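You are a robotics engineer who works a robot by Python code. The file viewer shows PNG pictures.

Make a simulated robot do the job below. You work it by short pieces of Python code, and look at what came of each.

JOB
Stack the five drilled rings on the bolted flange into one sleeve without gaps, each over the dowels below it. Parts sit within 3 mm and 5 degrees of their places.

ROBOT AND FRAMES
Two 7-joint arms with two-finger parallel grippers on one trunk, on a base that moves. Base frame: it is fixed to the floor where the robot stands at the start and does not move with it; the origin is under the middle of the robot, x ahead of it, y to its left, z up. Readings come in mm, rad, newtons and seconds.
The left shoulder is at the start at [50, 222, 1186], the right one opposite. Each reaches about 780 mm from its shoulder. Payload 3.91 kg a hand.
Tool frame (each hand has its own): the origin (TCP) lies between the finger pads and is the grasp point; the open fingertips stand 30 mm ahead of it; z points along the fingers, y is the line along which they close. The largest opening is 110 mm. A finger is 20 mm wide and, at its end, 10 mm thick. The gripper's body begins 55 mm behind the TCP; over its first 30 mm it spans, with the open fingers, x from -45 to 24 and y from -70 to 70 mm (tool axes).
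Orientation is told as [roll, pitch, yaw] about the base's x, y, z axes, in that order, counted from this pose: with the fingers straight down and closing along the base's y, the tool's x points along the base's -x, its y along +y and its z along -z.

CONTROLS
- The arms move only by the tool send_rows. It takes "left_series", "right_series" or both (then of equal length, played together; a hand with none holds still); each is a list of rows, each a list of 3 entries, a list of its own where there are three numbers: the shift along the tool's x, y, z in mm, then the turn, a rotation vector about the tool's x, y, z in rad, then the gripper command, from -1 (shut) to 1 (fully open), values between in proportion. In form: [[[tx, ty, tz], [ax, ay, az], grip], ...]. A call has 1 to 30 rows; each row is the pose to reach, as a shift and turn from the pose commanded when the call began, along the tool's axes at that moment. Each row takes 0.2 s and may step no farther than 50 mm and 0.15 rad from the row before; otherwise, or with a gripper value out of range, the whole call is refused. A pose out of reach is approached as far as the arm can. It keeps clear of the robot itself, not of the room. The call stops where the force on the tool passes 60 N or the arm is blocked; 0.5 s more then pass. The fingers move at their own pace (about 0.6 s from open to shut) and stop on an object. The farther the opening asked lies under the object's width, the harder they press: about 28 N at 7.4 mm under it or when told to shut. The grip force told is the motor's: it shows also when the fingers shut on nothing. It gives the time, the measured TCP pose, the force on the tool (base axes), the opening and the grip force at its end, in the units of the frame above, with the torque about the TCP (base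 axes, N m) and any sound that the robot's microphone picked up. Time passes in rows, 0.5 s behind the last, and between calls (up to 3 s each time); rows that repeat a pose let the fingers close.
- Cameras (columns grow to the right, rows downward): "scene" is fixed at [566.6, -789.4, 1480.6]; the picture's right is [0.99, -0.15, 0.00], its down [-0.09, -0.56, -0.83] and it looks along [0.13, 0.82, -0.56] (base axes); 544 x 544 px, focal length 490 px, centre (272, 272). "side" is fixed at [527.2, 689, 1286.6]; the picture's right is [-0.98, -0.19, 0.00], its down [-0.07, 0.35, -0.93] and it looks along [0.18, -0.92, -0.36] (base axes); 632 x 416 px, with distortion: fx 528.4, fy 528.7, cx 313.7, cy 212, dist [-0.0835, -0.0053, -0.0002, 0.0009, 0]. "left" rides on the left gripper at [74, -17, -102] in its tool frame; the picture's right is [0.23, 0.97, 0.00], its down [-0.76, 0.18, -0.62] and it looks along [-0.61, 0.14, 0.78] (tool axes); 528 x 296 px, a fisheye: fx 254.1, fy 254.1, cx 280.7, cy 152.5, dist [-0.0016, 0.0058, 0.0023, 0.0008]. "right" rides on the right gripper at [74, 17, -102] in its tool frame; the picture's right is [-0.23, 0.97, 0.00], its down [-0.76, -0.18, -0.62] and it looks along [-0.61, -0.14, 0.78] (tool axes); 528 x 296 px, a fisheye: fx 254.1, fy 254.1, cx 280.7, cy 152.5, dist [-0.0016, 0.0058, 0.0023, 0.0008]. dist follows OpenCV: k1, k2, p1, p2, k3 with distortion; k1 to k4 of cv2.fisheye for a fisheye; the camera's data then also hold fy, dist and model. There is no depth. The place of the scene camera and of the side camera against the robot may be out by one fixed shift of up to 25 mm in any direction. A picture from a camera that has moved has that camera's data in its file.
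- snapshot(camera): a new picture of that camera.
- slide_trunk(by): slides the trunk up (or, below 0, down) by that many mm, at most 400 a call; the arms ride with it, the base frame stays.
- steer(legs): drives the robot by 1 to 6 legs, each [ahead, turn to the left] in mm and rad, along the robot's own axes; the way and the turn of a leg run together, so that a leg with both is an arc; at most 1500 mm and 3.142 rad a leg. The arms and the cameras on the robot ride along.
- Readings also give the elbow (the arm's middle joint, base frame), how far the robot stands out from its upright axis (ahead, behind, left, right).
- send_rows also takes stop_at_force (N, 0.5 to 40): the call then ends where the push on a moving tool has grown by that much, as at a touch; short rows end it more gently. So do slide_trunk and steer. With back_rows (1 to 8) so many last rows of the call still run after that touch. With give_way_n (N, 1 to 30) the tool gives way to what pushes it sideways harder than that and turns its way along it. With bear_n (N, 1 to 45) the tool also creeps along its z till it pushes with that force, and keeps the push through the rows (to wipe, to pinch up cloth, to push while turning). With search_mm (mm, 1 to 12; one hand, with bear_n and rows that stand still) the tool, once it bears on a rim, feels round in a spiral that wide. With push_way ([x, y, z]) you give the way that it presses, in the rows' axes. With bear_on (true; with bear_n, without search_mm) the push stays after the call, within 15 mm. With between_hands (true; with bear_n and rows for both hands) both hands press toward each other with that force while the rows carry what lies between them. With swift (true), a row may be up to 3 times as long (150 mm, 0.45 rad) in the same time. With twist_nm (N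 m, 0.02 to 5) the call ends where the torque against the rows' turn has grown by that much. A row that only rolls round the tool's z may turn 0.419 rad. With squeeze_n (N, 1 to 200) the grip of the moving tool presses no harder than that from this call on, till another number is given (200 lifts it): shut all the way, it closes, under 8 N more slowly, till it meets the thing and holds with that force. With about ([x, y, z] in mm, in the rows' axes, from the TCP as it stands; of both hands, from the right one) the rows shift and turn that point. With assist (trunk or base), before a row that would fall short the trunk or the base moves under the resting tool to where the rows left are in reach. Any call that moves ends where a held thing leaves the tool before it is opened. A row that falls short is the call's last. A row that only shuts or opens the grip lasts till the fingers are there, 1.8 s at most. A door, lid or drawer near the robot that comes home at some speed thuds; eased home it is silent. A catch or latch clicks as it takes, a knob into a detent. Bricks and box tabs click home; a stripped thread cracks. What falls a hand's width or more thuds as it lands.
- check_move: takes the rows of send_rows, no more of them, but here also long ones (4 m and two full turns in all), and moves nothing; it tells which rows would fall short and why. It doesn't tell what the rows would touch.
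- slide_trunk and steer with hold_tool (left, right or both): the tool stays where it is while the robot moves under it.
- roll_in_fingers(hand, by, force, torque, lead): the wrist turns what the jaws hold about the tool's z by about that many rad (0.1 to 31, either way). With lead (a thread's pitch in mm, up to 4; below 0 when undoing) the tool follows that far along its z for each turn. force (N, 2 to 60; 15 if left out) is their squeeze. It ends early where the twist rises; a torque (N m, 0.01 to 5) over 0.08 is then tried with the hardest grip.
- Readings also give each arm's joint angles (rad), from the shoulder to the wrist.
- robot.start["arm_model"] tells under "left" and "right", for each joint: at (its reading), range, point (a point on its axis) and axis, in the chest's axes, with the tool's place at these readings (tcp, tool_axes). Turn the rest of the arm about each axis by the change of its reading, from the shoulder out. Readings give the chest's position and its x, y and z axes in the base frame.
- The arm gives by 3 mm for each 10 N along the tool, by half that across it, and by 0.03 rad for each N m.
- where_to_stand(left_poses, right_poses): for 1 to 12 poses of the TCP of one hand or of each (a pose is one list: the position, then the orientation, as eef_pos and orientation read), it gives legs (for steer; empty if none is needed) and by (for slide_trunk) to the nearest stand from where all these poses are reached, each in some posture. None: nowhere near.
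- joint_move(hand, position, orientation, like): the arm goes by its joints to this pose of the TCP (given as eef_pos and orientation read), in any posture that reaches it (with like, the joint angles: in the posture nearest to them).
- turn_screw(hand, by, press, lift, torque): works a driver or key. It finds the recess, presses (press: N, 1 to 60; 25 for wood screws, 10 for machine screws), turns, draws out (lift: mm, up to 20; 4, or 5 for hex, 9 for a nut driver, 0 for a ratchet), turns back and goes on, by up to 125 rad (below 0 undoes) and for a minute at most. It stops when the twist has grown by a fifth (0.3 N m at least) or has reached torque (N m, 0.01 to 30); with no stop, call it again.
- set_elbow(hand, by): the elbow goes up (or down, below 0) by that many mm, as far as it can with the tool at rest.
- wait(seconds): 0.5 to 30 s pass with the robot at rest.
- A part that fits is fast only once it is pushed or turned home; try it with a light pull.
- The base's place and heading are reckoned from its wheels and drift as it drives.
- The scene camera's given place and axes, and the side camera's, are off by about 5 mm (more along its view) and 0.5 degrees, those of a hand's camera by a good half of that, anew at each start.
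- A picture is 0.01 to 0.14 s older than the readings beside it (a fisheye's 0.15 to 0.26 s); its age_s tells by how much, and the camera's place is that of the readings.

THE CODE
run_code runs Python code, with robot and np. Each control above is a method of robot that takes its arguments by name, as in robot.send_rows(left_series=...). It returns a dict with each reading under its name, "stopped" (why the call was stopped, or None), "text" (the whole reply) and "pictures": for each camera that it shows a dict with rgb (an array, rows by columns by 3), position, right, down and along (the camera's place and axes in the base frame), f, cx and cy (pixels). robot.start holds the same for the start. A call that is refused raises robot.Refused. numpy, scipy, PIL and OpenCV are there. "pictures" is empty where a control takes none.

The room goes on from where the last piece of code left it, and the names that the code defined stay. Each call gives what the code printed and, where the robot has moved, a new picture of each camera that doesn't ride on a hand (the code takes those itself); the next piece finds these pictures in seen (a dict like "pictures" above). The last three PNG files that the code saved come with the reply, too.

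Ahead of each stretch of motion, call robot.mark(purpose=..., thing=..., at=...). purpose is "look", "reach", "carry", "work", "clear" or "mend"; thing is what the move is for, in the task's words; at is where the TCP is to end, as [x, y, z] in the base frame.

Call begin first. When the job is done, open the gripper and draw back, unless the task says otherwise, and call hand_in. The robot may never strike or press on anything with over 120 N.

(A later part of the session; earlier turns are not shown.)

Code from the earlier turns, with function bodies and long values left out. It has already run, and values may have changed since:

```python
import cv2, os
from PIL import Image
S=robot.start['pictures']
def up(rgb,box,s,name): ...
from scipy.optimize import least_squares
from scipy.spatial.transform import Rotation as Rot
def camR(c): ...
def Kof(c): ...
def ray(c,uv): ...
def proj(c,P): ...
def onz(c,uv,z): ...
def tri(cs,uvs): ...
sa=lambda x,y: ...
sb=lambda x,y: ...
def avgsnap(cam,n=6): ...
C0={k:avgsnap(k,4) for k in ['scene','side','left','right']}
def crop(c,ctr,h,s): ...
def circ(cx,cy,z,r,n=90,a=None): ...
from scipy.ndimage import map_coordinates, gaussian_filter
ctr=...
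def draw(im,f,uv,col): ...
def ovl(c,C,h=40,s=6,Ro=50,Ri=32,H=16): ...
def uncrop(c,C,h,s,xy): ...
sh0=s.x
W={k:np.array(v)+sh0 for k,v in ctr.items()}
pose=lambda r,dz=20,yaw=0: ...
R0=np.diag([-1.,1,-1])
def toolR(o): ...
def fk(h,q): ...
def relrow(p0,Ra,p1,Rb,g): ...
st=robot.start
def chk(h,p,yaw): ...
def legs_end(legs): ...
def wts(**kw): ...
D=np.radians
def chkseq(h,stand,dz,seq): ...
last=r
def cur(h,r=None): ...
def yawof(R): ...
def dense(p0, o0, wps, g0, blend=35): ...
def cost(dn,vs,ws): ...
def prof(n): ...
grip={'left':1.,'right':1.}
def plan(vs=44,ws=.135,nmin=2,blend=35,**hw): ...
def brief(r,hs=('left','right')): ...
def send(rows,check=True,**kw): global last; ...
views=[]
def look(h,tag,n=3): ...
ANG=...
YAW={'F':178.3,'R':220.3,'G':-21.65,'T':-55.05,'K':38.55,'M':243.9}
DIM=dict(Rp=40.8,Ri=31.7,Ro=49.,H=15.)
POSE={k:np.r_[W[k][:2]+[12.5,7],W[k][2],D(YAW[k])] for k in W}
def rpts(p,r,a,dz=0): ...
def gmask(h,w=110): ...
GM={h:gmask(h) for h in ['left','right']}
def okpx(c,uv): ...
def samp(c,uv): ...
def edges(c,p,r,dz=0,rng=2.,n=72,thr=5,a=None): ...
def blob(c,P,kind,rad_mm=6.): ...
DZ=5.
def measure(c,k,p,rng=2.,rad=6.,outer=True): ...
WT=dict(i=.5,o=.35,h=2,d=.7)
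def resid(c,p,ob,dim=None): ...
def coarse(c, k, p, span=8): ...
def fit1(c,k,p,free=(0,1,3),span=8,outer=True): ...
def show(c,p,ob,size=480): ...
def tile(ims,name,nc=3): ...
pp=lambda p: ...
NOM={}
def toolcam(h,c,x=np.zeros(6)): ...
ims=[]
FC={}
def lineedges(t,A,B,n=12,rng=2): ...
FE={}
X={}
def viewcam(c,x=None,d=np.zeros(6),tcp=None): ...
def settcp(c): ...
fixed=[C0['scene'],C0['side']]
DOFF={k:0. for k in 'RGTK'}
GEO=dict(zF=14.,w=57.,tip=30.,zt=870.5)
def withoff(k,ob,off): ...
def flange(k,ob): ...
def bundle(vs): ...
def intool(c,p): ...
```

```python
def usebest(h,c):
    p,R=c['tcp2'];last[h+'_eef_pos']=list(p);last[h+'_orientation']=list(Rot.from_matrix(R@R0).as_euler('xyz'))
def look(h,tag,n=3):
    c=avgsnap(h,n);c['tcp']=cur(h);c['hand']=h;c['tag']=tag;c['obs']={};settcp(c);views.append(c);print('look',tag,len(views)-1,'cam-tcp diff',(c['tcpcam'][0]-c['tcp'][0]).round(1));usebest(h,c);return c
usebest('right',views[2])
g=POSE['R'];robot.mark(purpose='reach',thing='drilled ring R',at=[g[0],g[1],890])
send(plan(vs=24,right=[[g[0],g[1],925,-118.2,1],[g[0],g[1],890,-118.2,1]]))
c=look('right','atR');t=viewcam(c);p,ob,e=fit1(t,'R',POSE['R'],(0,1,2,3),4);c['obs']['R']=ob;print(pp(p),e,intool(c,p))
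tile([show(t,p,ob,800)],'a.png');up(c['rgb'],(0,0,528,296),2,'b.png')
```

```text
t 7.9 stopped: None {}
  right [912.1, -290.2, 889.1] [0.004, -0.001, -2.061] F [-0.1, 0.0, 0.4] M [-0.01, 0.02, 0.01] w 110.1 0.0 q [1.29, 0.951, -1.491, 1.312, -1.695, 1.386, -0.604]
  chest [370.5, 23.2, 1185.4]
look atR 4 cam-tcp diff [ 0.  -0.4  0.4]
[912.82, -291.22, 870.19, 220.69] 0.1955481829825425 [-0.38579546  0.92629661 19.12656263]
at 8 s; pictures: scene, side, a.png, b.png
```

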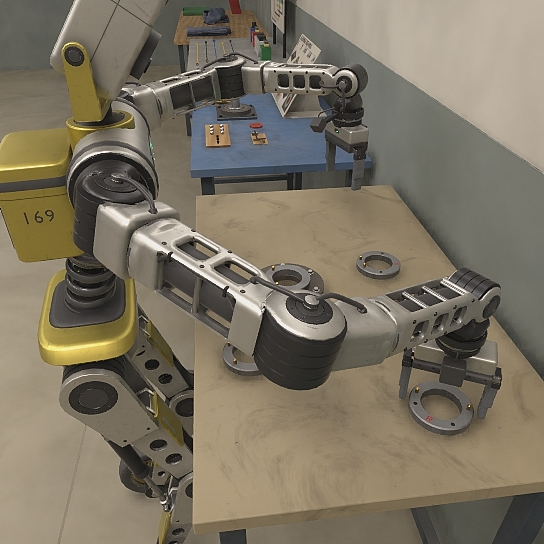

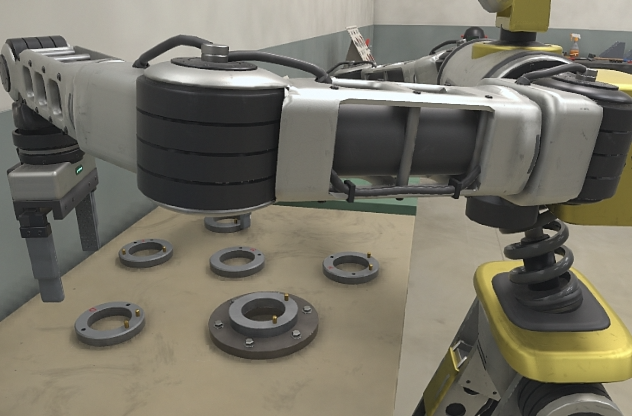

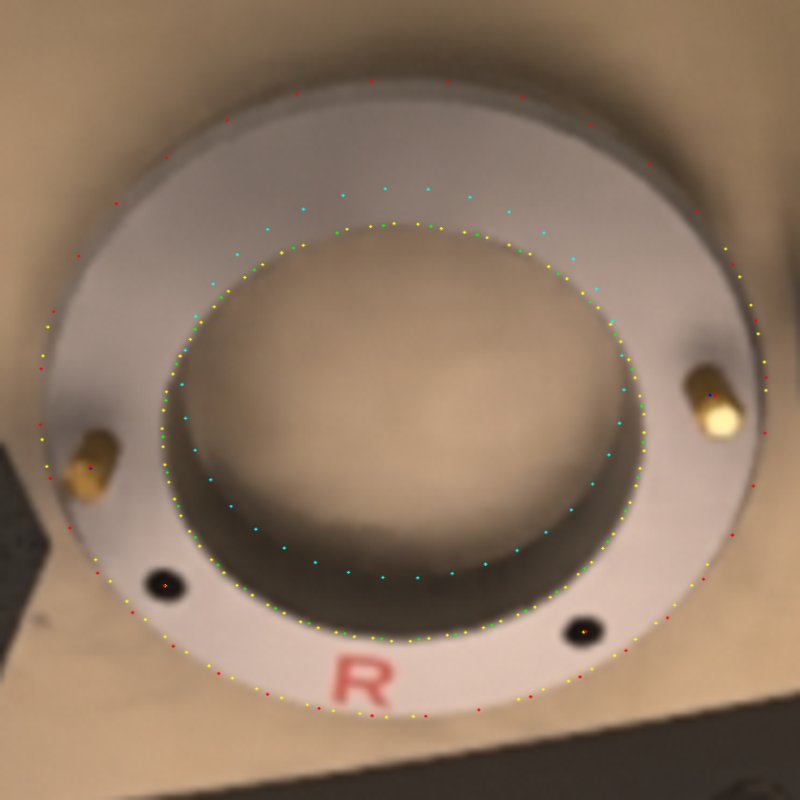

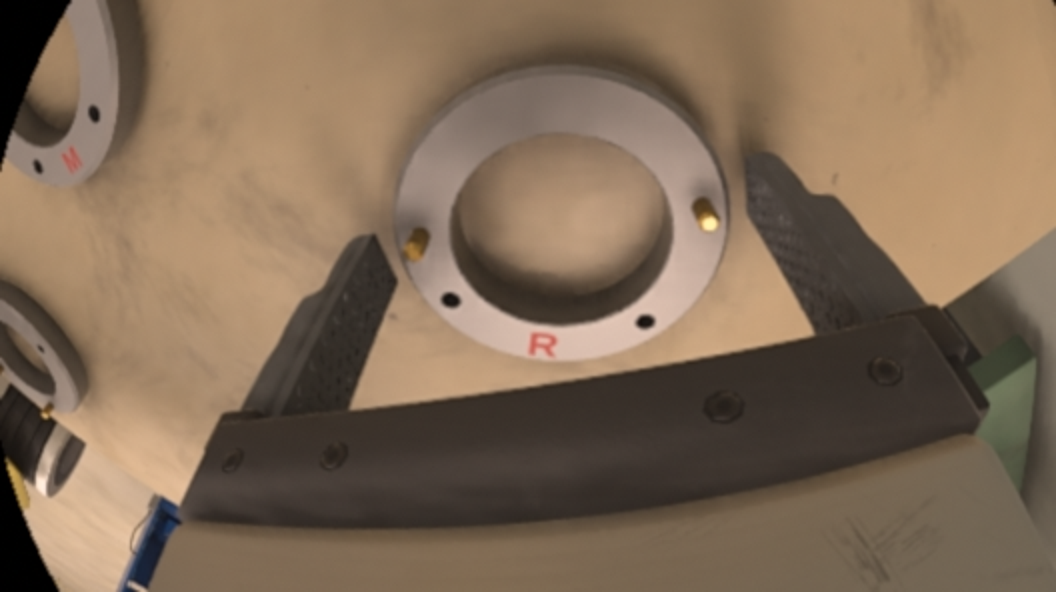

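```python
def shut(h):
    return send({h+'_series':[[[0,0,0],[0,0,0],-1]]},check=False)
r=shut('right');print(r['text'])
assert 92<r['right_gripper_width']<100
F=POSE['F'];yawR=np.degrees(r['right_orientation'][2])+179.25-220.7
robot.mark(purpose='carry',thing='drilled ring R',at=[F[0],F[1],919])
p0=cur('right')[0]
r=send(plan(right=[[p0[0],p0[1],968,-120,-1],[F[0],F[1],962,yawR,-1]],blend=50))
c=look('right','R over F');up(c['rgb'],(0,0,528,296),3,'b.png')
```

```text
t 8.9 stopped: None {'left_mean force': [-0.07, 0.06, -0.21], 'right_mean force': [-0.06, 0.09, -0.05]}
  right [912.2, -290.2, 889.3] [0.004, -0.001, -2.061] F [-0.4, -0.5, 0.5] M [0.02, -0.02, 0.01] w 99.6 28.1 q [1.29, 0.951, -1.489, 1.311, -1.695, 1.386, -0.604]
  chest [370.5, 23.2, 1185.4]
clock: 8.9
left_eef_pos: [883.5, 253.8, 1045.9]
left_orientation: [-0.004, -0.002, 0.256]
left_wrist_force: [-1.2, 0.5, 0.2]
left_mean force: [-0.07, 0.06, -0.21]
left_moment: [-0.01, -0.02, 0.04]
left_gripper_width: 110.1
left_gripper_force: 0.0
left_joint angles: [1.682, 0.545, -1.585, 1.307, -1.489, 1.634, -2.229]
left_elbow: [643.4, 417.6, 1217.4]
right_eef_pos: [912.2, -290.2, 889.3]
right_orientation: [0.004, -0.001, -2.061]
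right_wrist_force: [-0.4, -0.5, 0.5]
right_mean force: [-0.06, 0.09, -0.05]
right_moment: [0.02, -0.02, 0.01]
right_gripper_width: 99.6
right_gripper_force: 28.1
right_joint angles: [1.29, 0.951, -1.489, 1.311, -1.695, 1.386, -0.604]
right_elbow: [649.5, -402.1, 1137.9]
right joints allow a turn about the tool's z of: [3.665, -2.269]
trunk travel left (down, up): [-428.0, 54.0]
robot x, y, heading: [371.0, 25.1, 0.112]
stands out: [585.0, 293.0, 422.0, 513.0]
chest position: [370.5, 23.2, 1185.4]
chest axes: [[0.9939, 0.11, 0.0], [-0.11, 0.9939, 0.0], [0.0, 0.0, 1.0]]
t 12.1 stopped: None {}
  right [725.4, 69.3, 960.7] [0.001, -0.004, -2.784] F [-0.3, 0.3, -6.0] M [-0.02, -0.02, 0.01] w 99.6 28.0 q [1.363, 0.255, -1.475, 1.84, -1.749, 1.667, 1.319]
  chest [371.3, 21.9, 1186.0]
look R over F 5 cam-tcp diff [-1.3  0.6  1.5]
at 12 s; pictures: scene, side, b.png
```

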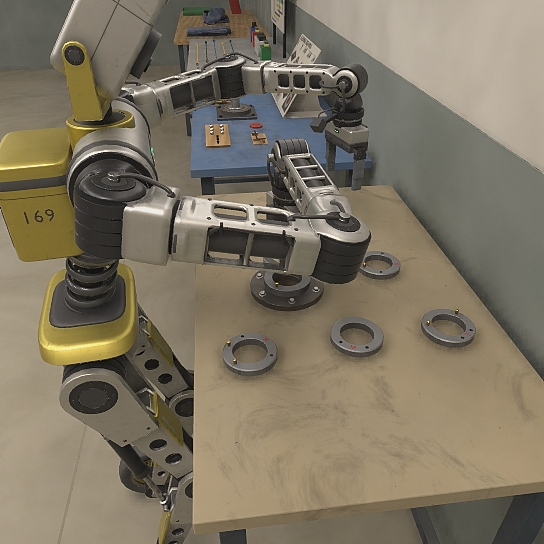

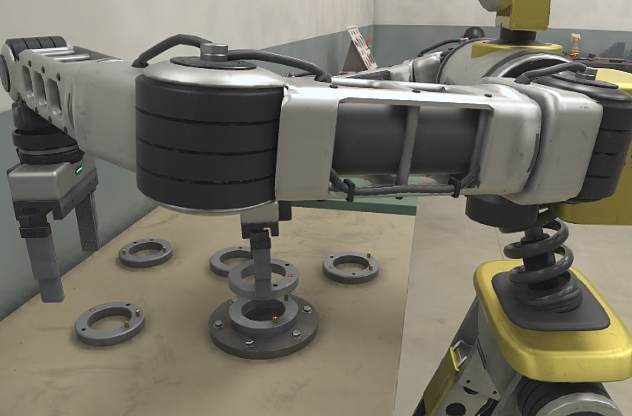

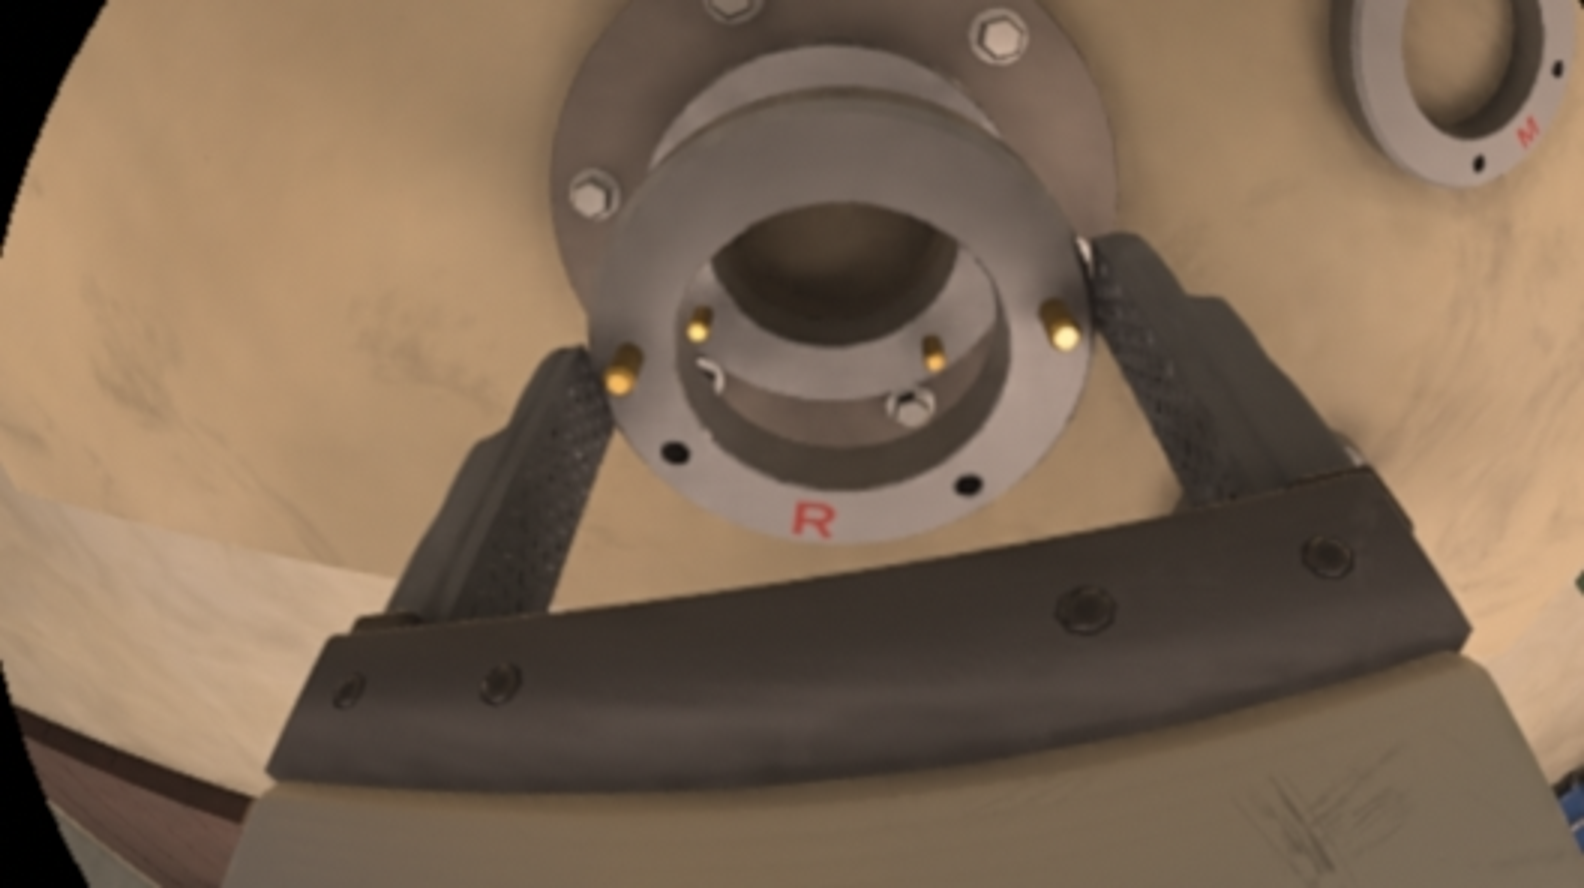

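```python
def ringmask(t,p,base=None,grow=2):
    Hh,Ww=t['rgb'].shape[:2];s=4;a=np.linspace(0,2*np.pi,90)
    def poly(P):
        m=np.zeros((Hh*s,Ww*s),np.uint8);uv=((proj(t,P)+.5)*s-.5).round().astype(np.int32);cv2.fillConvexPoly(m,cv2.convexHull(uv),1);return m
    o=poly(np.vstack([rpts(p,49,a),rpts(p,50,a,-2),rpts(p,50,a,-DIM['H'])]));i=poly(rpts(p,DIM['Ri'],a))&poly(rpts(p,DIM['Ri'],a,-DIM['H']))
    m=cv2.dilate(o&(1-i),cv2.getStructuringElement(cv2.MORPH_ELLIPSE,(int(2*grow*s+1),)*2))[s//2::s,s//2::s]
    return (1-m)&(base if base is not None else 1)
def measure_low(t,k,p,rng):
    ob=measure(t,k,p,rng,outer=(k!='F'))
    if k=='F':
        a,q,n=edges(t,p,DIM['Ro'],0,rng);ob.append(('O',a,q,n))
    # drop edge points close to dowels
    duv=np.vstack([proj(t,rpts(p,DIM['Rp'],D(ANG[k]['d']),z)) for z in (3,6,9)]);sc=t['f']/np.linalg.norm(p[:3]-t['position'])
    out=[]
    for ty,a,q,n in ob:
        if n is not None and len(a):
            ok=np.linalg.norm(q[:,None]-duv[None],axis=2).min(1)>3*sc+1.5;a,q,n=a[ok],q[ok],n[ok]
        out.append((ty,a,q,n))
    return out
def fitlow(t,k,p,free=(0,1,3),span=5):
    p=np.array(p,float);free=list(free)
    if span:p=coarse(t,k,p,span)
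    for rng in (3,2,1.5):
        ob=measure_low(t,k,p,rng)
        def f(x):
            q=p.copy();q[free]=x;return np.r_[resid(t,q,ob),1e-3*(x-p[free])]
        s=least_squares(f,p[free],loss='soft_l1',f_scale=.2);p[free]=s.x
    return p,ob,np.sqrt(np.mean(s.fun**2))
t=viewcam(c);T,Rt=c['tcp2']
ph,obh,e=fit1(t,'R',np.r_[T+Rt@[0,0,19],D(179.25),0,0],(0,1,2,3,4,5),3);print('held',pp(ph),e,intool(c,ph))
ph0,_,e=fit1(t,'R',ph[:4],(0,1,2,3),0);print('held flat',pp(ph0),e,intool(c,ph0))
t2=dict(t);t2['mask']=ringmask(t,ph,GM['right'])
pf,obf,e=fitlow(t2,'F',POSE['F']);print('F',pp(pf),e)
pf2,obf,e=fitlow(t2,'F',pf,(0,1,2,3),0);print('F z',pp(pf2),e)
pm,obm,e=fit1(t,'M',POSE['M'],span=4);print('M',pp(pm))
c['obs']={'F':obf,'M':obm}
sd=avgsnap('side',3);ts=viewcam(sd,d=C0['side']['d'])
m=np.ones((416,632),np.uint8);m[200:302,249:274]=0;ts['mask']=m
ps,obs_,e=fit1(ts,'R',ph0,(0,1,3),4);print('side held',pp(ps),e)
ts0=viewcam(C0['side'],d=C0['side']['d']);pfs,obfs,e=fitlow(ts0,'F',POSE['F']);print('side F',pp(pfs),e)
tile([show(t,ph,obh,700),show(t,pf2,obf,700),show(ts,ps,obs_,700),show(ts,pfs,obfs,700)],'a.png',2)
```

```text
held [724.01, 68.45, 942.46, 179.09, 0.38, 0.46] 0.22606479977610042 [-1.02510487  0.79679239 18.9906073 ]
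held flat [724.14, 68.56, 942.8, 179.35] 0.2339742590765632 [-0.86856667  0.73885937 18.65014398]
F [725.31, 71.2, 885.03, 178.8] 0.18568169587868572
F z [725.69, 71.26, 885.99, 178.63] 0.14938028241790688
M [826.9, -109.23, 871.05, 244.54]
side held [722.65, 70.48, 942.8, 179.72] 0.09191131944739789
side F [724.71, 71.95, 885.03, 179.35] 0.176298154034084
at 12 s; pictures: a.png
```

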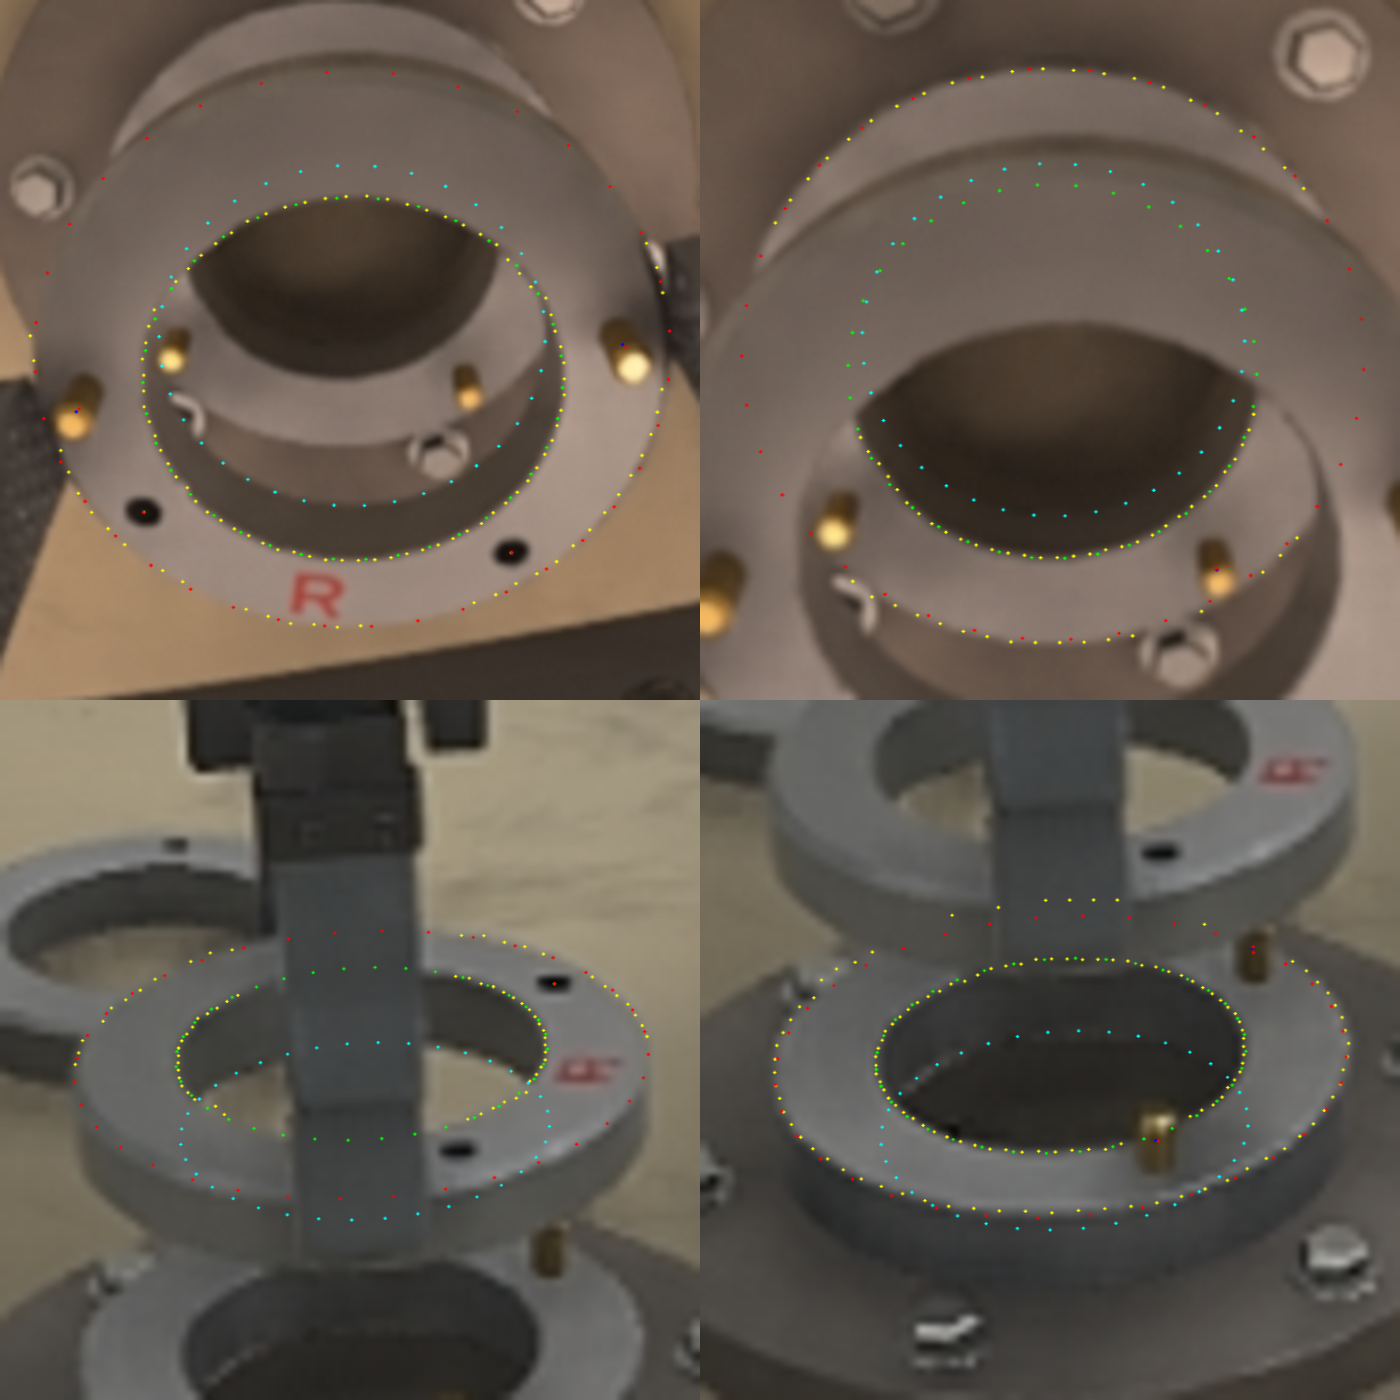

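```python
HD=9.
def tipblob(t,P,rad_mm=4.5):
    uv=proj(t,P)[0];rad=max(2.5,rad_mm*t['f']/np.linalg.norm(P-t['position']));im=t['rgb'].astype(float);yy,xx=np.mgrid[:im.shape[0],:im.shape[1]]
    f=im[...,0]+im[...,1]-1.2*im[...,2]
    for it in range(4):
        m=np.hypot(xx-uv[0],yy-uv[1])<rad;v=f[m];lo=np.percentile(v,30);hi=v.max();w=np.clip((v-lo)/(hi-lo)-.55,0,.3);uv=np.array([(w*xx[m]).sum(),(w*yy[m]).sum()])/w.sum()
    return uv
def dowels(t,k,p,hd=None):
    hd=hd or HD;out=[]
    for P in rpts(p,DIM['Rp'],D(ANG[k]['d']),hd):
        out.append(onz(t,tipblob(t,P),P[2])[0])
    return np.array(out)
def polar(P,p): d=P[:,:2]-p[:2];return np.c_[np.hypot(*d.T),np.degrees(np.arctan2(d[:,1],d[:,0]))%360].round(2).tolist()
for hd in (8,9,10): print(hd,'held',polar(dowels(t,'R',ph0,hd),ph0),'F',polar(dowels(t,'F',pf2,hd),pf2))
print('holes',polar(np.vstack([onz(t,o[2],ph0[2]) for o in obh if o[0]=='h']),ph0))
```

```text
8 held [[40.92, 95.91], [40.9, 292.61]] F [[41.3, 129.76], [41.57, 228.12]]
9 held [[40.58, 94.98], [40.72, 293.5]] F [[40.81, 129.26], [41.01, 228.52]]
10 held [[40.26, 94.04], [40.55, 294.4]] F [[40.34, 128.75], [40.46, 228.93]]
holes [[40.69, 129.37], [40.62, 229.16]]
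at 12 s; pictures: none, as the robot has not moved
```

```python
def rel(h,d,dyaw=0,g=None,**kw):
    p=cur(h)[0]+d;return plan(**{h:[[*p,np.degrees(last[h+'_orientation'][2])+dyaw,grip[h] if g is None else g]]},**kw)
def align(h,k,low,tag,guess,lowguess=None,zfree=True):
    c=look(h,tag);t=viewcam(c);T,Rt=c['tcp2']
    ph,obh,e=fit1(t,k,np.r_[T+Rt@[0,0,19],guess,0,0],(0,1,2,3,4,5),3);print('held',pp(ph),round(e,2))
    ph0,_,e=fit1(t,k,ph[:4],(0,1,2,3),0);print('held flat',pp(ph0),round(e,2),'in tool',intool(c,ph0).round(2))
    t2=dict(t);t2['mask']=ringmask(t,ph,GM[h],1.5);kl=low[0]
    pf,obf,e=fitlow(t2,kl,POSE[low] if lowguess is None else lowguess);print('low',pp(pf),round(e,2),'offset',(pf-ph0)[:3].round(2))
    pf2,obf2,e=fitlow(t2,kl,pf,(0,1,2,3),0);print('low z',pp(pf2),round(e,2),'offset',(pf2-ph0)[:3].round(2))
    c['obs']={low:obf};hs=np.vstack([onz(t,o[2],ph0[2]) for o in obh if o[0]=='h']);pl=pf2 if zfree else pf
    ds=dowels(t,kl,pl);print('holes',polar(hs,ph0),'dowels',polar(ds,pl),'visible',okpx(t2,proj(t,ds)))
    ims=[show(t,ph,obh,700),show(t,pl,obf,700)]
    sd=avgsnap('side',3);ts=viewcam(sd,d=C0['side']['d']);m=np.ones((416,632),np.uint8)
    sy=1 if Rt[1,1]>0 else -1
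    box=np.array([[x,sy*y,z] for x in(-13,13) for y in(49,68) for z in(-60,33)])@Rt.T+T;cv2.fillConvexPoly(m,cv2.convexHull(proj(ts,box).round().astype(np.int32)),0);ts['mask']=m
    ps,obs_,e=fit1(ts,k,ph0,(0,1,3),4);print('side held',pp(ps),round(e,2),'offset to F',(SIDEF-ps)[:2].round(2));ims.append(show(ts,ps,obs_,700))
    ims.append(crop(ts,proj(ts,pl[:3])[0],50,7)[0]);tile(ims,'a.png',2)
    return c,ph0,pl
SIDEF=pfs.copy()
send(rel('right',[1.7,2.7,-28.5],-0.4,vs=14))
c,ph0,pl=align('right','R','F','R near F',D(179))
```

```text
t 13.2 stopped: None {}
  right [726.1, 73.4, 932.3] [0.006, 0.003, -2.792] F [0.1, 0.2, -5.4] M [0.03, -0.02, 0.01] w 99.6 28.6 q [1.319, 0.246, -1.522, 1.817, -1.817, 1.62, 1.318]
  chest [371.3, 22.0, 1186.0]
look R near F 6 cam-tcp diff [-0.7 -0.6  0.5]
held [725.21, 72.05, 913.68, 178.84, 0.16, -0.31] 0.19
held flat [725.14, 72.08, 913.47, 178.91] 0.2 in tool [-0.99  0.67 19.09]
low [727.02, 71.42, 885.03, 159.04] 0.2 offset [  1.88  -0.66 -28.44]
low z [726.38, 71.4, 883.79, 160.91] 0.23 offset [  1.24  -0.68 -29.67]
holes [[40.72, 128.93], [40.71, 228.8]] dowels [[39.31, 104.56], [33.99, 214.53]] visible [False  True]
side held [724.7, 71.15, 913.47, 179.45] 0.16 offset to F [0.  0.8]
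at 13 s; pictures: scene, side, a.png
```

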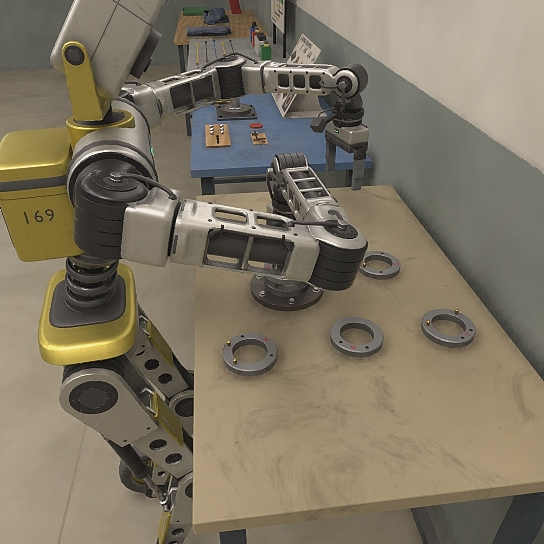

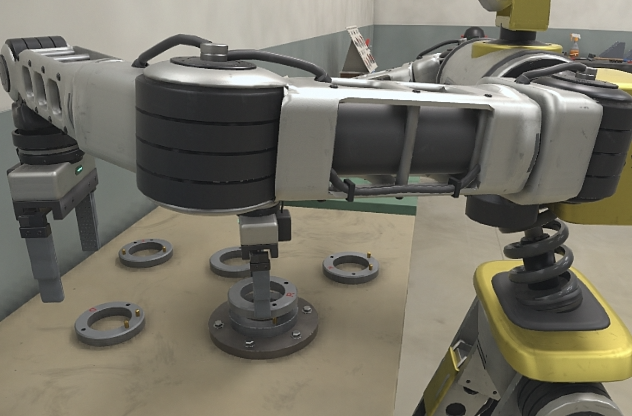

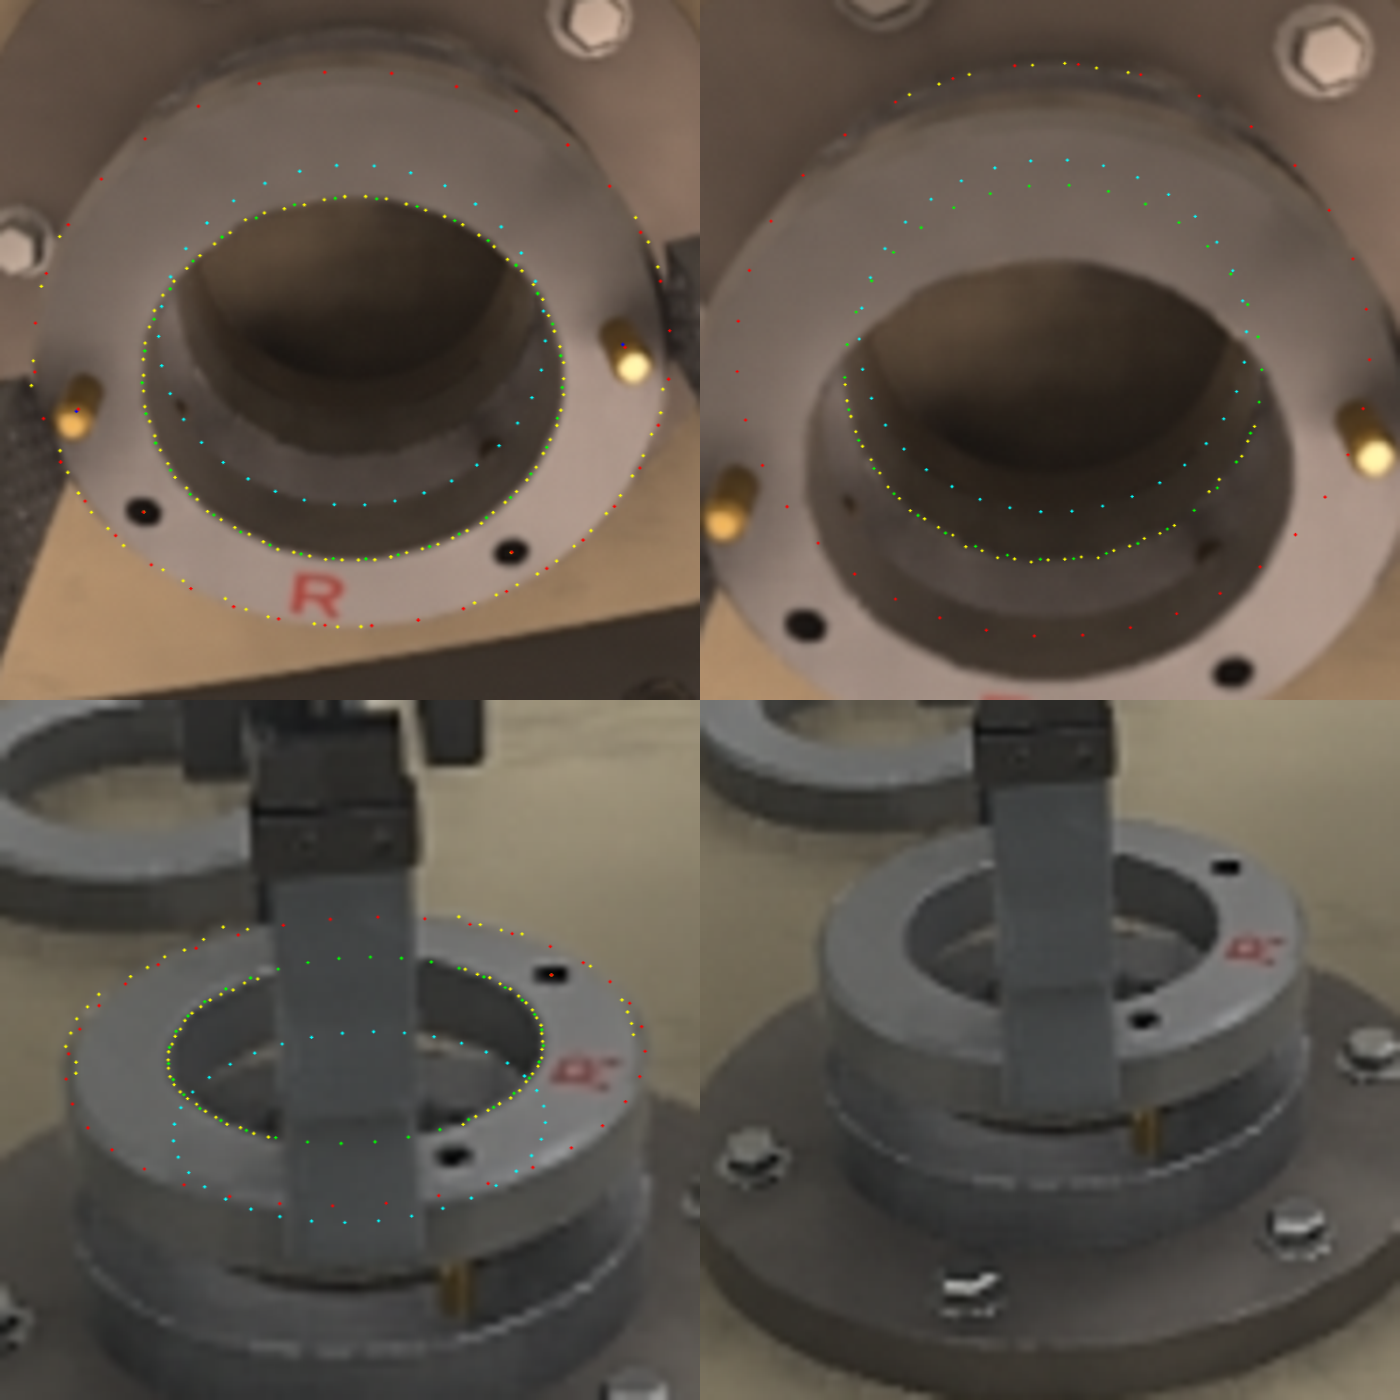

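```python
def fitbore(t2,p,free=(0,1)):
    p=np.array(p,float);free=list(free)
    for rng in (3.5,2,1.5):
        a,q,n=edges(t2,p,DIM['Ri'],0,rng,n=144,thr=2.5);ob=[('i',a,q,n)]
        def f(x):
            z=p.copy();z[free]=x;return resid(t2,z,ob)
        s=least_squares(f,p[free],loss='soft_l1',f_scale=.15);p[free]=s.x
    return p,ob,np.sqrt(np.mean(s.fun**2))
for vi in (5,6):
    cc=views[vi];t=viewcam(cc);T,Rt=cc['tcp2'];ph,_,_=fit1(t,'R',np.r_[T+Rt@[-1,.7,19],D(179)],(0,1,2,3),0)
    t2=dict(t);t2['mask']=ringmask(t,ph,GM['right'],1.5)
    for z in (885,886):
        p,ob,e=fitbore(t2,np.r_[725.3,71.2,z,D(179)]);print(vi,pp(p),round(e,2),(p-ph)[:3].round(2))
    p,ob,e=fitbore(t2,p,(0,1,2));print(vi,'free z',pp(p),round(e,2),(p-ph)[:3].round(2))
    pm,obm,e=fit1(t,'M',POSE['M'],span=3);print('M',pp(pm))
views[6]['obs']={'F':ob,'M':obm}
```

```text
5 [725.24, 71.12, 885.0, 179.0] 0.14 [  1.1    2.56 -57.8 ]
5 [725.85, 71.21, 886.0, 179.0] 0.13 [  1.71   2.65 -56.8 ]
5 free z [726.5, 71.31, 887.04, 179.0] 0.13 [  2.36   2.75 -55.76]
M [826.9, -109.23, 871.05, 244.54]
6 [727.26, 71.39, 885.0, 179.0] 0.27 [  2.12  -0.69 -28.47]
6 [728.01, 71.43, 886.0, 179.0] 0.29 [  2.88  -0.65 -27.47]
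6 free z [725.86, 71.32, 883.15, 179.0] 0.24 [  0.73  -0.76 -30.32]
M [827.11, -106.63, 871.05, 242.95]
at 13 s; pictures: none, as the robot has not moved
```

```python
def lower(h,dxy,dz,dyaw=0,f=9,step=2.5):
    p,R=cur(h);Rb=toolR([0,0,last[h+'_orientation'][2]+D(dyaw)]);zs=np.r_[1,2,np.arange(2+step,dz,step),dz]
    rows=[relrow(p,R,p+[dxy[0],dxy[1],-z],Rb,grip[h]) for z in zs]
    r=send({h+'_series':rows},stop_at_force=f);print('sank',(p-cur(h)[0]).round(1));return r
r=lower('right',[.6,-.7],17);print(r['text'][:300])
c=look('right','R down');t=viewcam(c);T,Rt=c['tcp2'];ph,obh,e=fit1(t,'R',np.r_[T+Rt@[-1,.7,19],D(179),0,0],(0,1,2,3,4,5),2);print(pp(ph),e,intool(c,ph))
sd=avgsnap('side',3);ts=viewcam(sd,d=C0['side']['d']);tile([show(t,ph,obh,700),crop(ts,proj(ts,POSE['F'][:3])[0],50,7)[0]],'a.png')
```

```text
t 15.1 stopped: None {}
  right [726.9, 73.5, 919.8] [-0.001, 0.0, -2.79] F [-3.7, 0.1, 2.1] M [-0.29, -0.06, -0.02] w 99.6 28.1 q [1.295, 0.251, -1.539, 1.799, -1.838, 1.593, 1.3]
  chest [370.7, 22.4, 1187.3]
sank [-1.2 -0.4 12.8]
clock: 15.1
left_eef_pos: [883.0, 254.3, 1045.9]
left_orientation: [-0.004, -0.003, 0.256]
left_wrist_force: [-0.5, -1.0, 0.1]
left_moment: [0.02, 0.0, 0.0]
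left_gripper_width: 110.1
left_gripper_force: 0.0
left_joint angles: [1.681, 0.545, -1.585, 1.309, -1.491, 1.632, -2.229]
left_elbow: [643.4, 4
look R down 7 cam-tcp diff [-0.9 -1.7  0.1]
[725.95, 71.72, 900.94, 178.92, 0.13, 0.52] 0.18829313818093293 [-0.79285689  0.7506057  18.89629568]
at 15 s; pictures: scene, side, a.png
```

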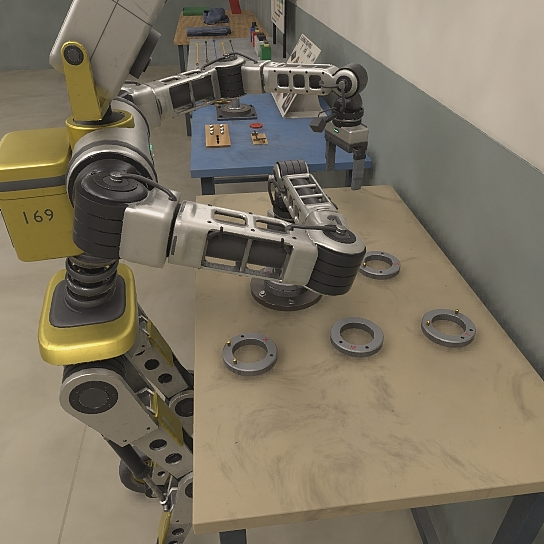

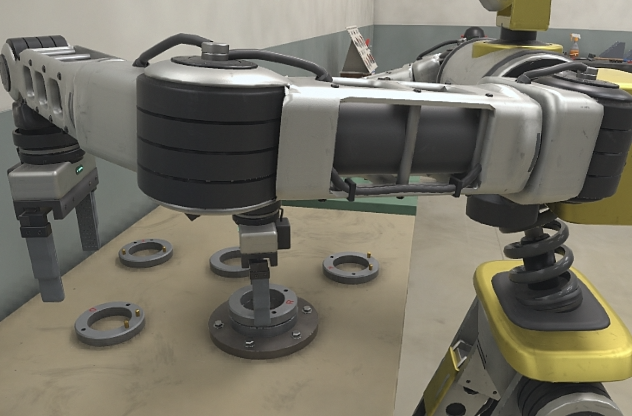

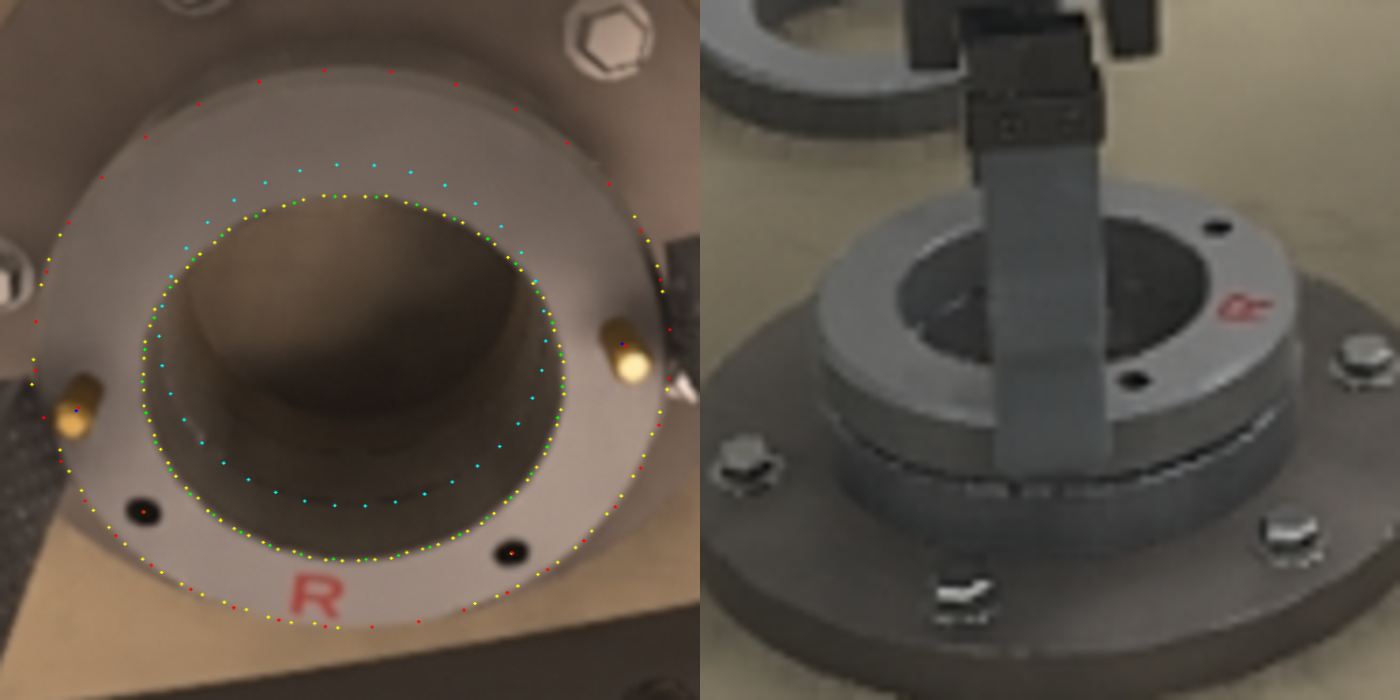

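```python
def release(h,k,name,guess):
    p=cur(h)[0];robot.mark(purpose='clear',thing=name,at=[p[0],p[1],p[2]+60])
    send({h+'_series':[[[0,0,0],[0,0,0],1]]},check=False)
    c=look(h,k+' free');t=viewcam(c);T,Rt=c['tcp2'];ph,obh,e=fit1(t,k,np.r_[T+Rt@[0,0,18],guess,0,0],(0,1,2,3,4,5),3);print('placed',pp(ph),round(e,2))
    ph,obh,e=fit1(t,k,ph[:4],(0,1,2,3),0);print('placed flat',pp(ph),round(e,2));c['obs']={k+'2':obh};POSE[k+'2']=ph
    if ANG[k]['d']: print('dowels',polar(dowels(t,k,ph,9.5),ph))
    return ph
ph=release('right','R','drilled ring R',D(179))
assert abs(ph[2]-900.5)<2
p=cur('right')[0];G=POSE['G'];Tt=POSE['T']
rows=plan(right=[[p[0],p[1],985,-158,1],[Tt[0]-8,Tt[1]-4,970,-55,1]],left=[[G[0]-10,G[1]+45,1020,3,1],[G[0]-5,G[1],955,0,1]],blend=40)
robot.mark(purpose='reach',thing='drilled ring D (left hand); right hand clears toward ring T',at=[G[0],G[1],955])
r=send(rows)
if r:
    a=look('left','over G');b=look('right','over T')
    Image.fromarray(np.vstack([a['rgb'],b['rgb']])).resize((1056,1184),Image.BICUBIC).save('a.png')
```

```text
t 16.6 stopped: None {'left_mean force': [0.02, 0.04, -0.21], 'right_mean force': [-0.2, 0.12, -2.25]}
  right [727.1, 73.7, 920.1] [0.001, 0.0, -2.792] F [0.2, -0.1, 0.2] M [-0.02, 0.0, -0.04] w 109.9 0.0 q [1.297, 0.251, -1.538, 1.801, -1.838, 1.595, 1.302]
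  chest [369.7, 22.3, 1187.1]
look R free 8 cam-tcp diff [-0.9 -1.7 -0. ]
placed [725.9, 71.87, 900.78, 179.05, -0.25, 0.24] 0.19
placed flat [725.93, 71.82, 900.9, 178.92] 0.19
dowels [[40.6, 94.37], [40.61, 293.23]]
t 20.2 stopped: None {}
  right [1001.0, -114.7, 964.6] [0.001, 0.01, -0.963] F [-0.1, -0.2, 0.2] M [0.01, 0.01, 0.04] w 109.9 0.1 q [1.482, 0.323, -1.477, 0.714, -1.667, 1.55, -1.682]
  left [941.5, 120.0, 954.1] [0.005, -0.005, 0.009] F [0.3, 0.4, 0.0] M [0.04, -0.02, 0.0] w 110.1 0.1 q [1.515, 0.019, -1.632, 0.738, -1.567, 1.485, -2.522]
  chest [369.7, 22.4, 1187.0]
look over G 9 cam-tcp diff [-1.   1.  -0.2]
look over T 10 cam-tcp diff [-0.8  0.5  0.6]
at 20 s; pictures: scene, side, a.png
```

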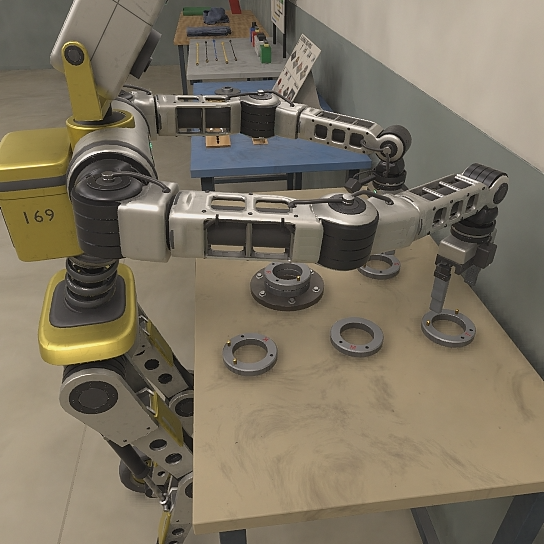

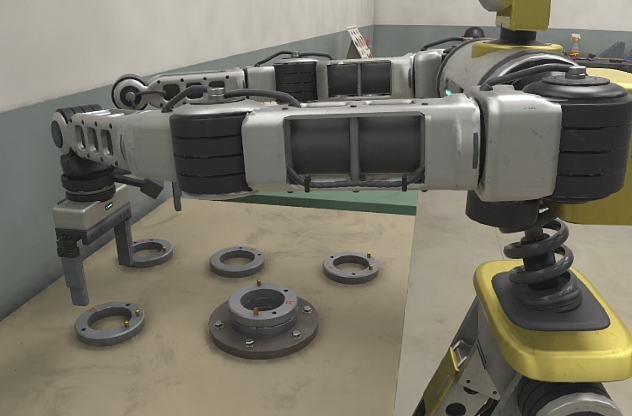

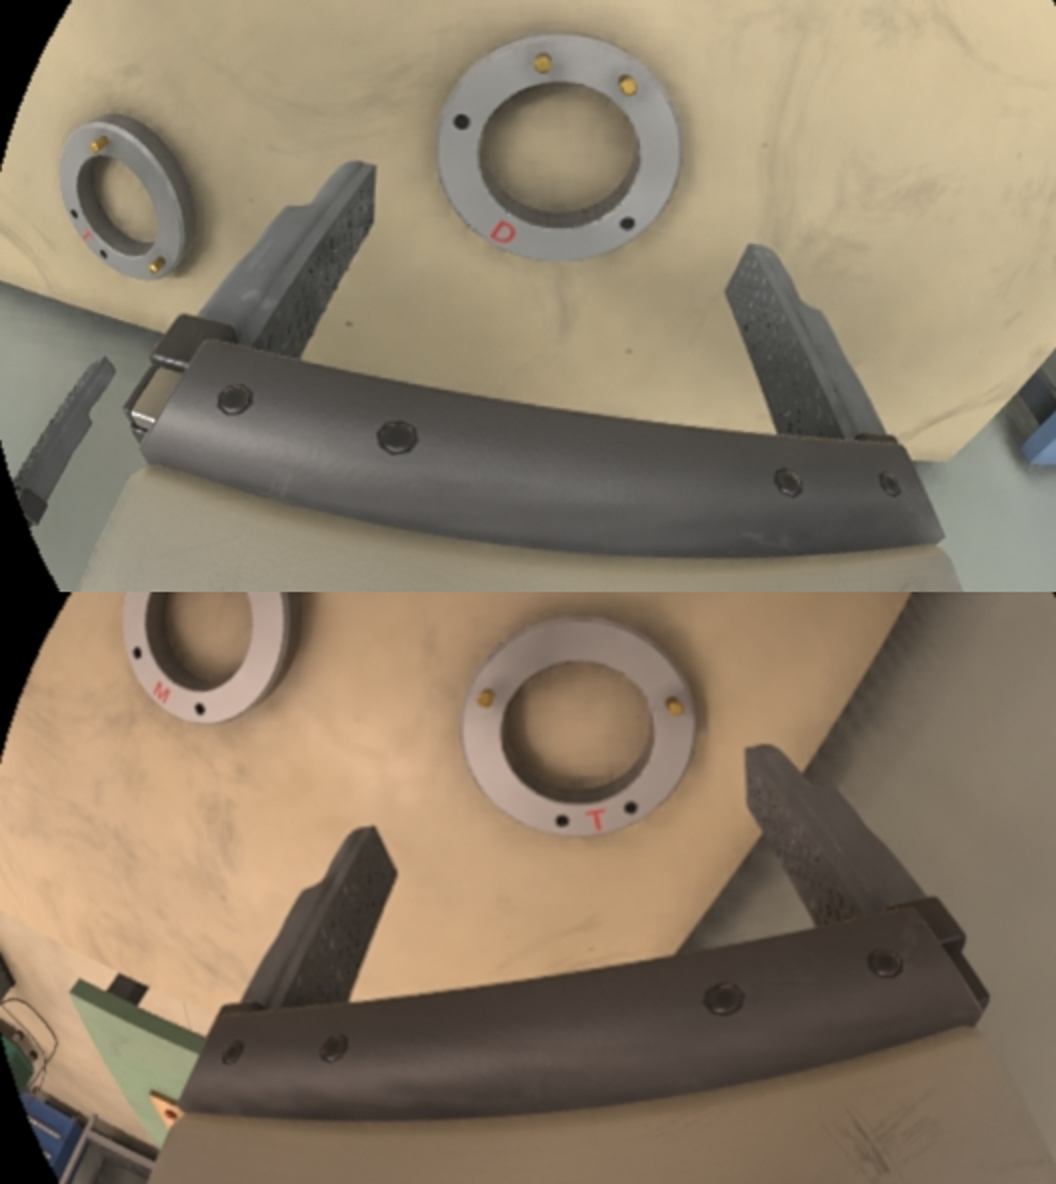

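```python
ANG['R']['d']=[-85,114.6];ANG['G']['d']=[177.4,222.4];ANG['K']['d']=[114.9,184.9];DOFF.update(R=0,G=0,K=0);HD=9.5
ims=[]
for vi,ks in [(9,'GT'),(10,'TM'),(4,'M')]:
    c=views[vi];t=viewcam(c)
    for k in ks:
        p,ob,e=fit1(t,k,POSE[k],span=5);p2,ob,e2=fit1(t,k,p,(0,1,2,3),0);c['obs'][k]=ob;print(vi,c['hand'],k,pp(p),round(e,2),pp(p2),round(e2,2))
        print('   holes',polar(np.vstack([onz(t,o[2],p2[2]) for o in ob if o[0]=='h']),p2),'dowels',polar(dowels(t,k,p2),p2) if k!='M' else '')
def stackcheck(k,guess):
    ims=[];obs=[]
    for cam in ('side','scene'):
        sd=avgsnap(cam,3);ts=viewcam(sd,d=C0[cam]['d']);p,ob,e=fit1(ts,k,guess,span=2);print(cam,k,pp(p),round(e,2));obs.append((cam,ts,ob))
        h=50 if cam=='side' else 35;ims.append(crop(ts,proj(ts,POSE['F'][:3]+[0,0,(guess[2]-900)/2])[0],h,350//h)[0])
    s=least_squares(lambda x:np.concatenate([resid(ts,x,ob) for _,ts,ob in obs]),guess[:4],loss='soft_l1',f_scale=.2);print('stereo',pp(s.x),'F',pp(POSE['F']));tile(ims,'a.png');return obs
obs=stackcheck('R',POSE['R2'])
for cam,ts,ob in obs:C0[cam]['obs']['R2']=ob
use=[views[i] for i in (0,1,2,3,4,5,8,9,10)]
bundle(use+fixed)
print(intool(views[9],POSE['G']))
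```

```text
9 left G [940.92, 118.83, 871.05, -20.88] 0.36 [942.02, 119.04, 867.95, -20.87] 0.25
   holes [[40.77, 259.49], [41.15, 58.58]] dowels [[40.94, 156.84], [41.19, 201.29]]
9 left T [1002.38, -109.05, 871.05, -55.44] 0.22 [1004.3, -112.21, 868.35, -55.12] 0.17
   holes [[40.79, 282.74], [41.34, 326.39]] dowels [[40.37, 46.59], [41.81, 173.14]]
10 right T [1006.93, -109.89, 871.05, -54.99] 0.23 [1007.12, -110.27, 869.94, -54.94] 0.24
   holes [[41.0, 282.6], [41.13, 327.34]] dowels [[40.34, 44.93], [40.97, 174.19]]
10 right M [827.7, -109.49, 871.05, 243.7] 0.18 [827.7, -109.49, 871.05, 243.7] 0.18
   holes [[40.86, 208.52], [40.72, 279.53]] dowels 
4 right M [830.49, -110.87, 871.05, 244.01] 0.26 [829.44, -110.23, 870.22, 244.21] 0.26
   holes [[40.86, 207.92], [40.48, 279.18]] dowels 
side R [725.25, 71.6, 900.9, 178.95] 0.63
scene R [725.44, 71.48, 900.9, 180.63] 0.55
stereo [725.27, 71.53, 900.84, 179.26] F [724.91, 71.72, 885.03, 179.25]
F [724.93, 71.46, 883.04, 179.02]
G [944.35, 120.28, 868.87, -20.64]
K [623.79, -126.31, 868.87, 38.69]
M [826.68, -109.76, 868.87, 244.25]
R [911.1, -292.22, 868.87, 220.62]
R2 [725.29, 71.38, 898.84, 178.91]
T [1007.1, -110.72, 868.87, -55.13]
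 view left start [-1.83, -1.34, -0.36, -0.08, 0.11, -0.1]
 view right start [-0.09, 0.12, -0.16, -0.0, 0.01, 0.05]
 view right overR [0.4, 0.18, -0.76, -0.04, 0.05, 0.02]
 view left wait1 [0.98, 0.27, -0.17, 0.08, -0.04, 0.03]
 view right atR [-0.94, -0.19, 0.67, 0.09, 0.02, -0.02]
 view right R over F [0.05, 0.24, -0.75, -0.04, -0.05, 0.02]
 view right R free [0.28, -0.36, -0.41, 0.01, -0.01, 0.01]
 view left over G [1.53, 0.95, 1.59, 0.02, -0.07, 0.08]
 view right over T [-0.39, 0.12, 0.37, 0.0, -0.08, -0.1]
 view None None [8.56, 13.46, -2.44, 0.17, 0.3, 0.65]
 view None None [-0.75, 11.75, -2.56, 0.18, -0.04, 0.19]
X [-0.94, -1.09, 1.15, -0.12, -0.0, -0.19] [-3.49, 0.71, -0.86, -0.01, 0.27, -0.11] sd [0.28, 0.17, 0.88, 0.05, 0.07, 0.06]
Rp Ri Ro zt zF w tip H [ 40.78  31.87  49.   868.87  14.17  57.27  30.03  15.79] [0.06 0.04 0.06 0.93 0.14 0.17 0.83 0.15] doff [ 0.25 -0.77 -0.03 -0.88] rms 0.6029265248375597
[-1.26685531 -1.5106732  86.72410944]
at 20 s; pictures: a.png
```

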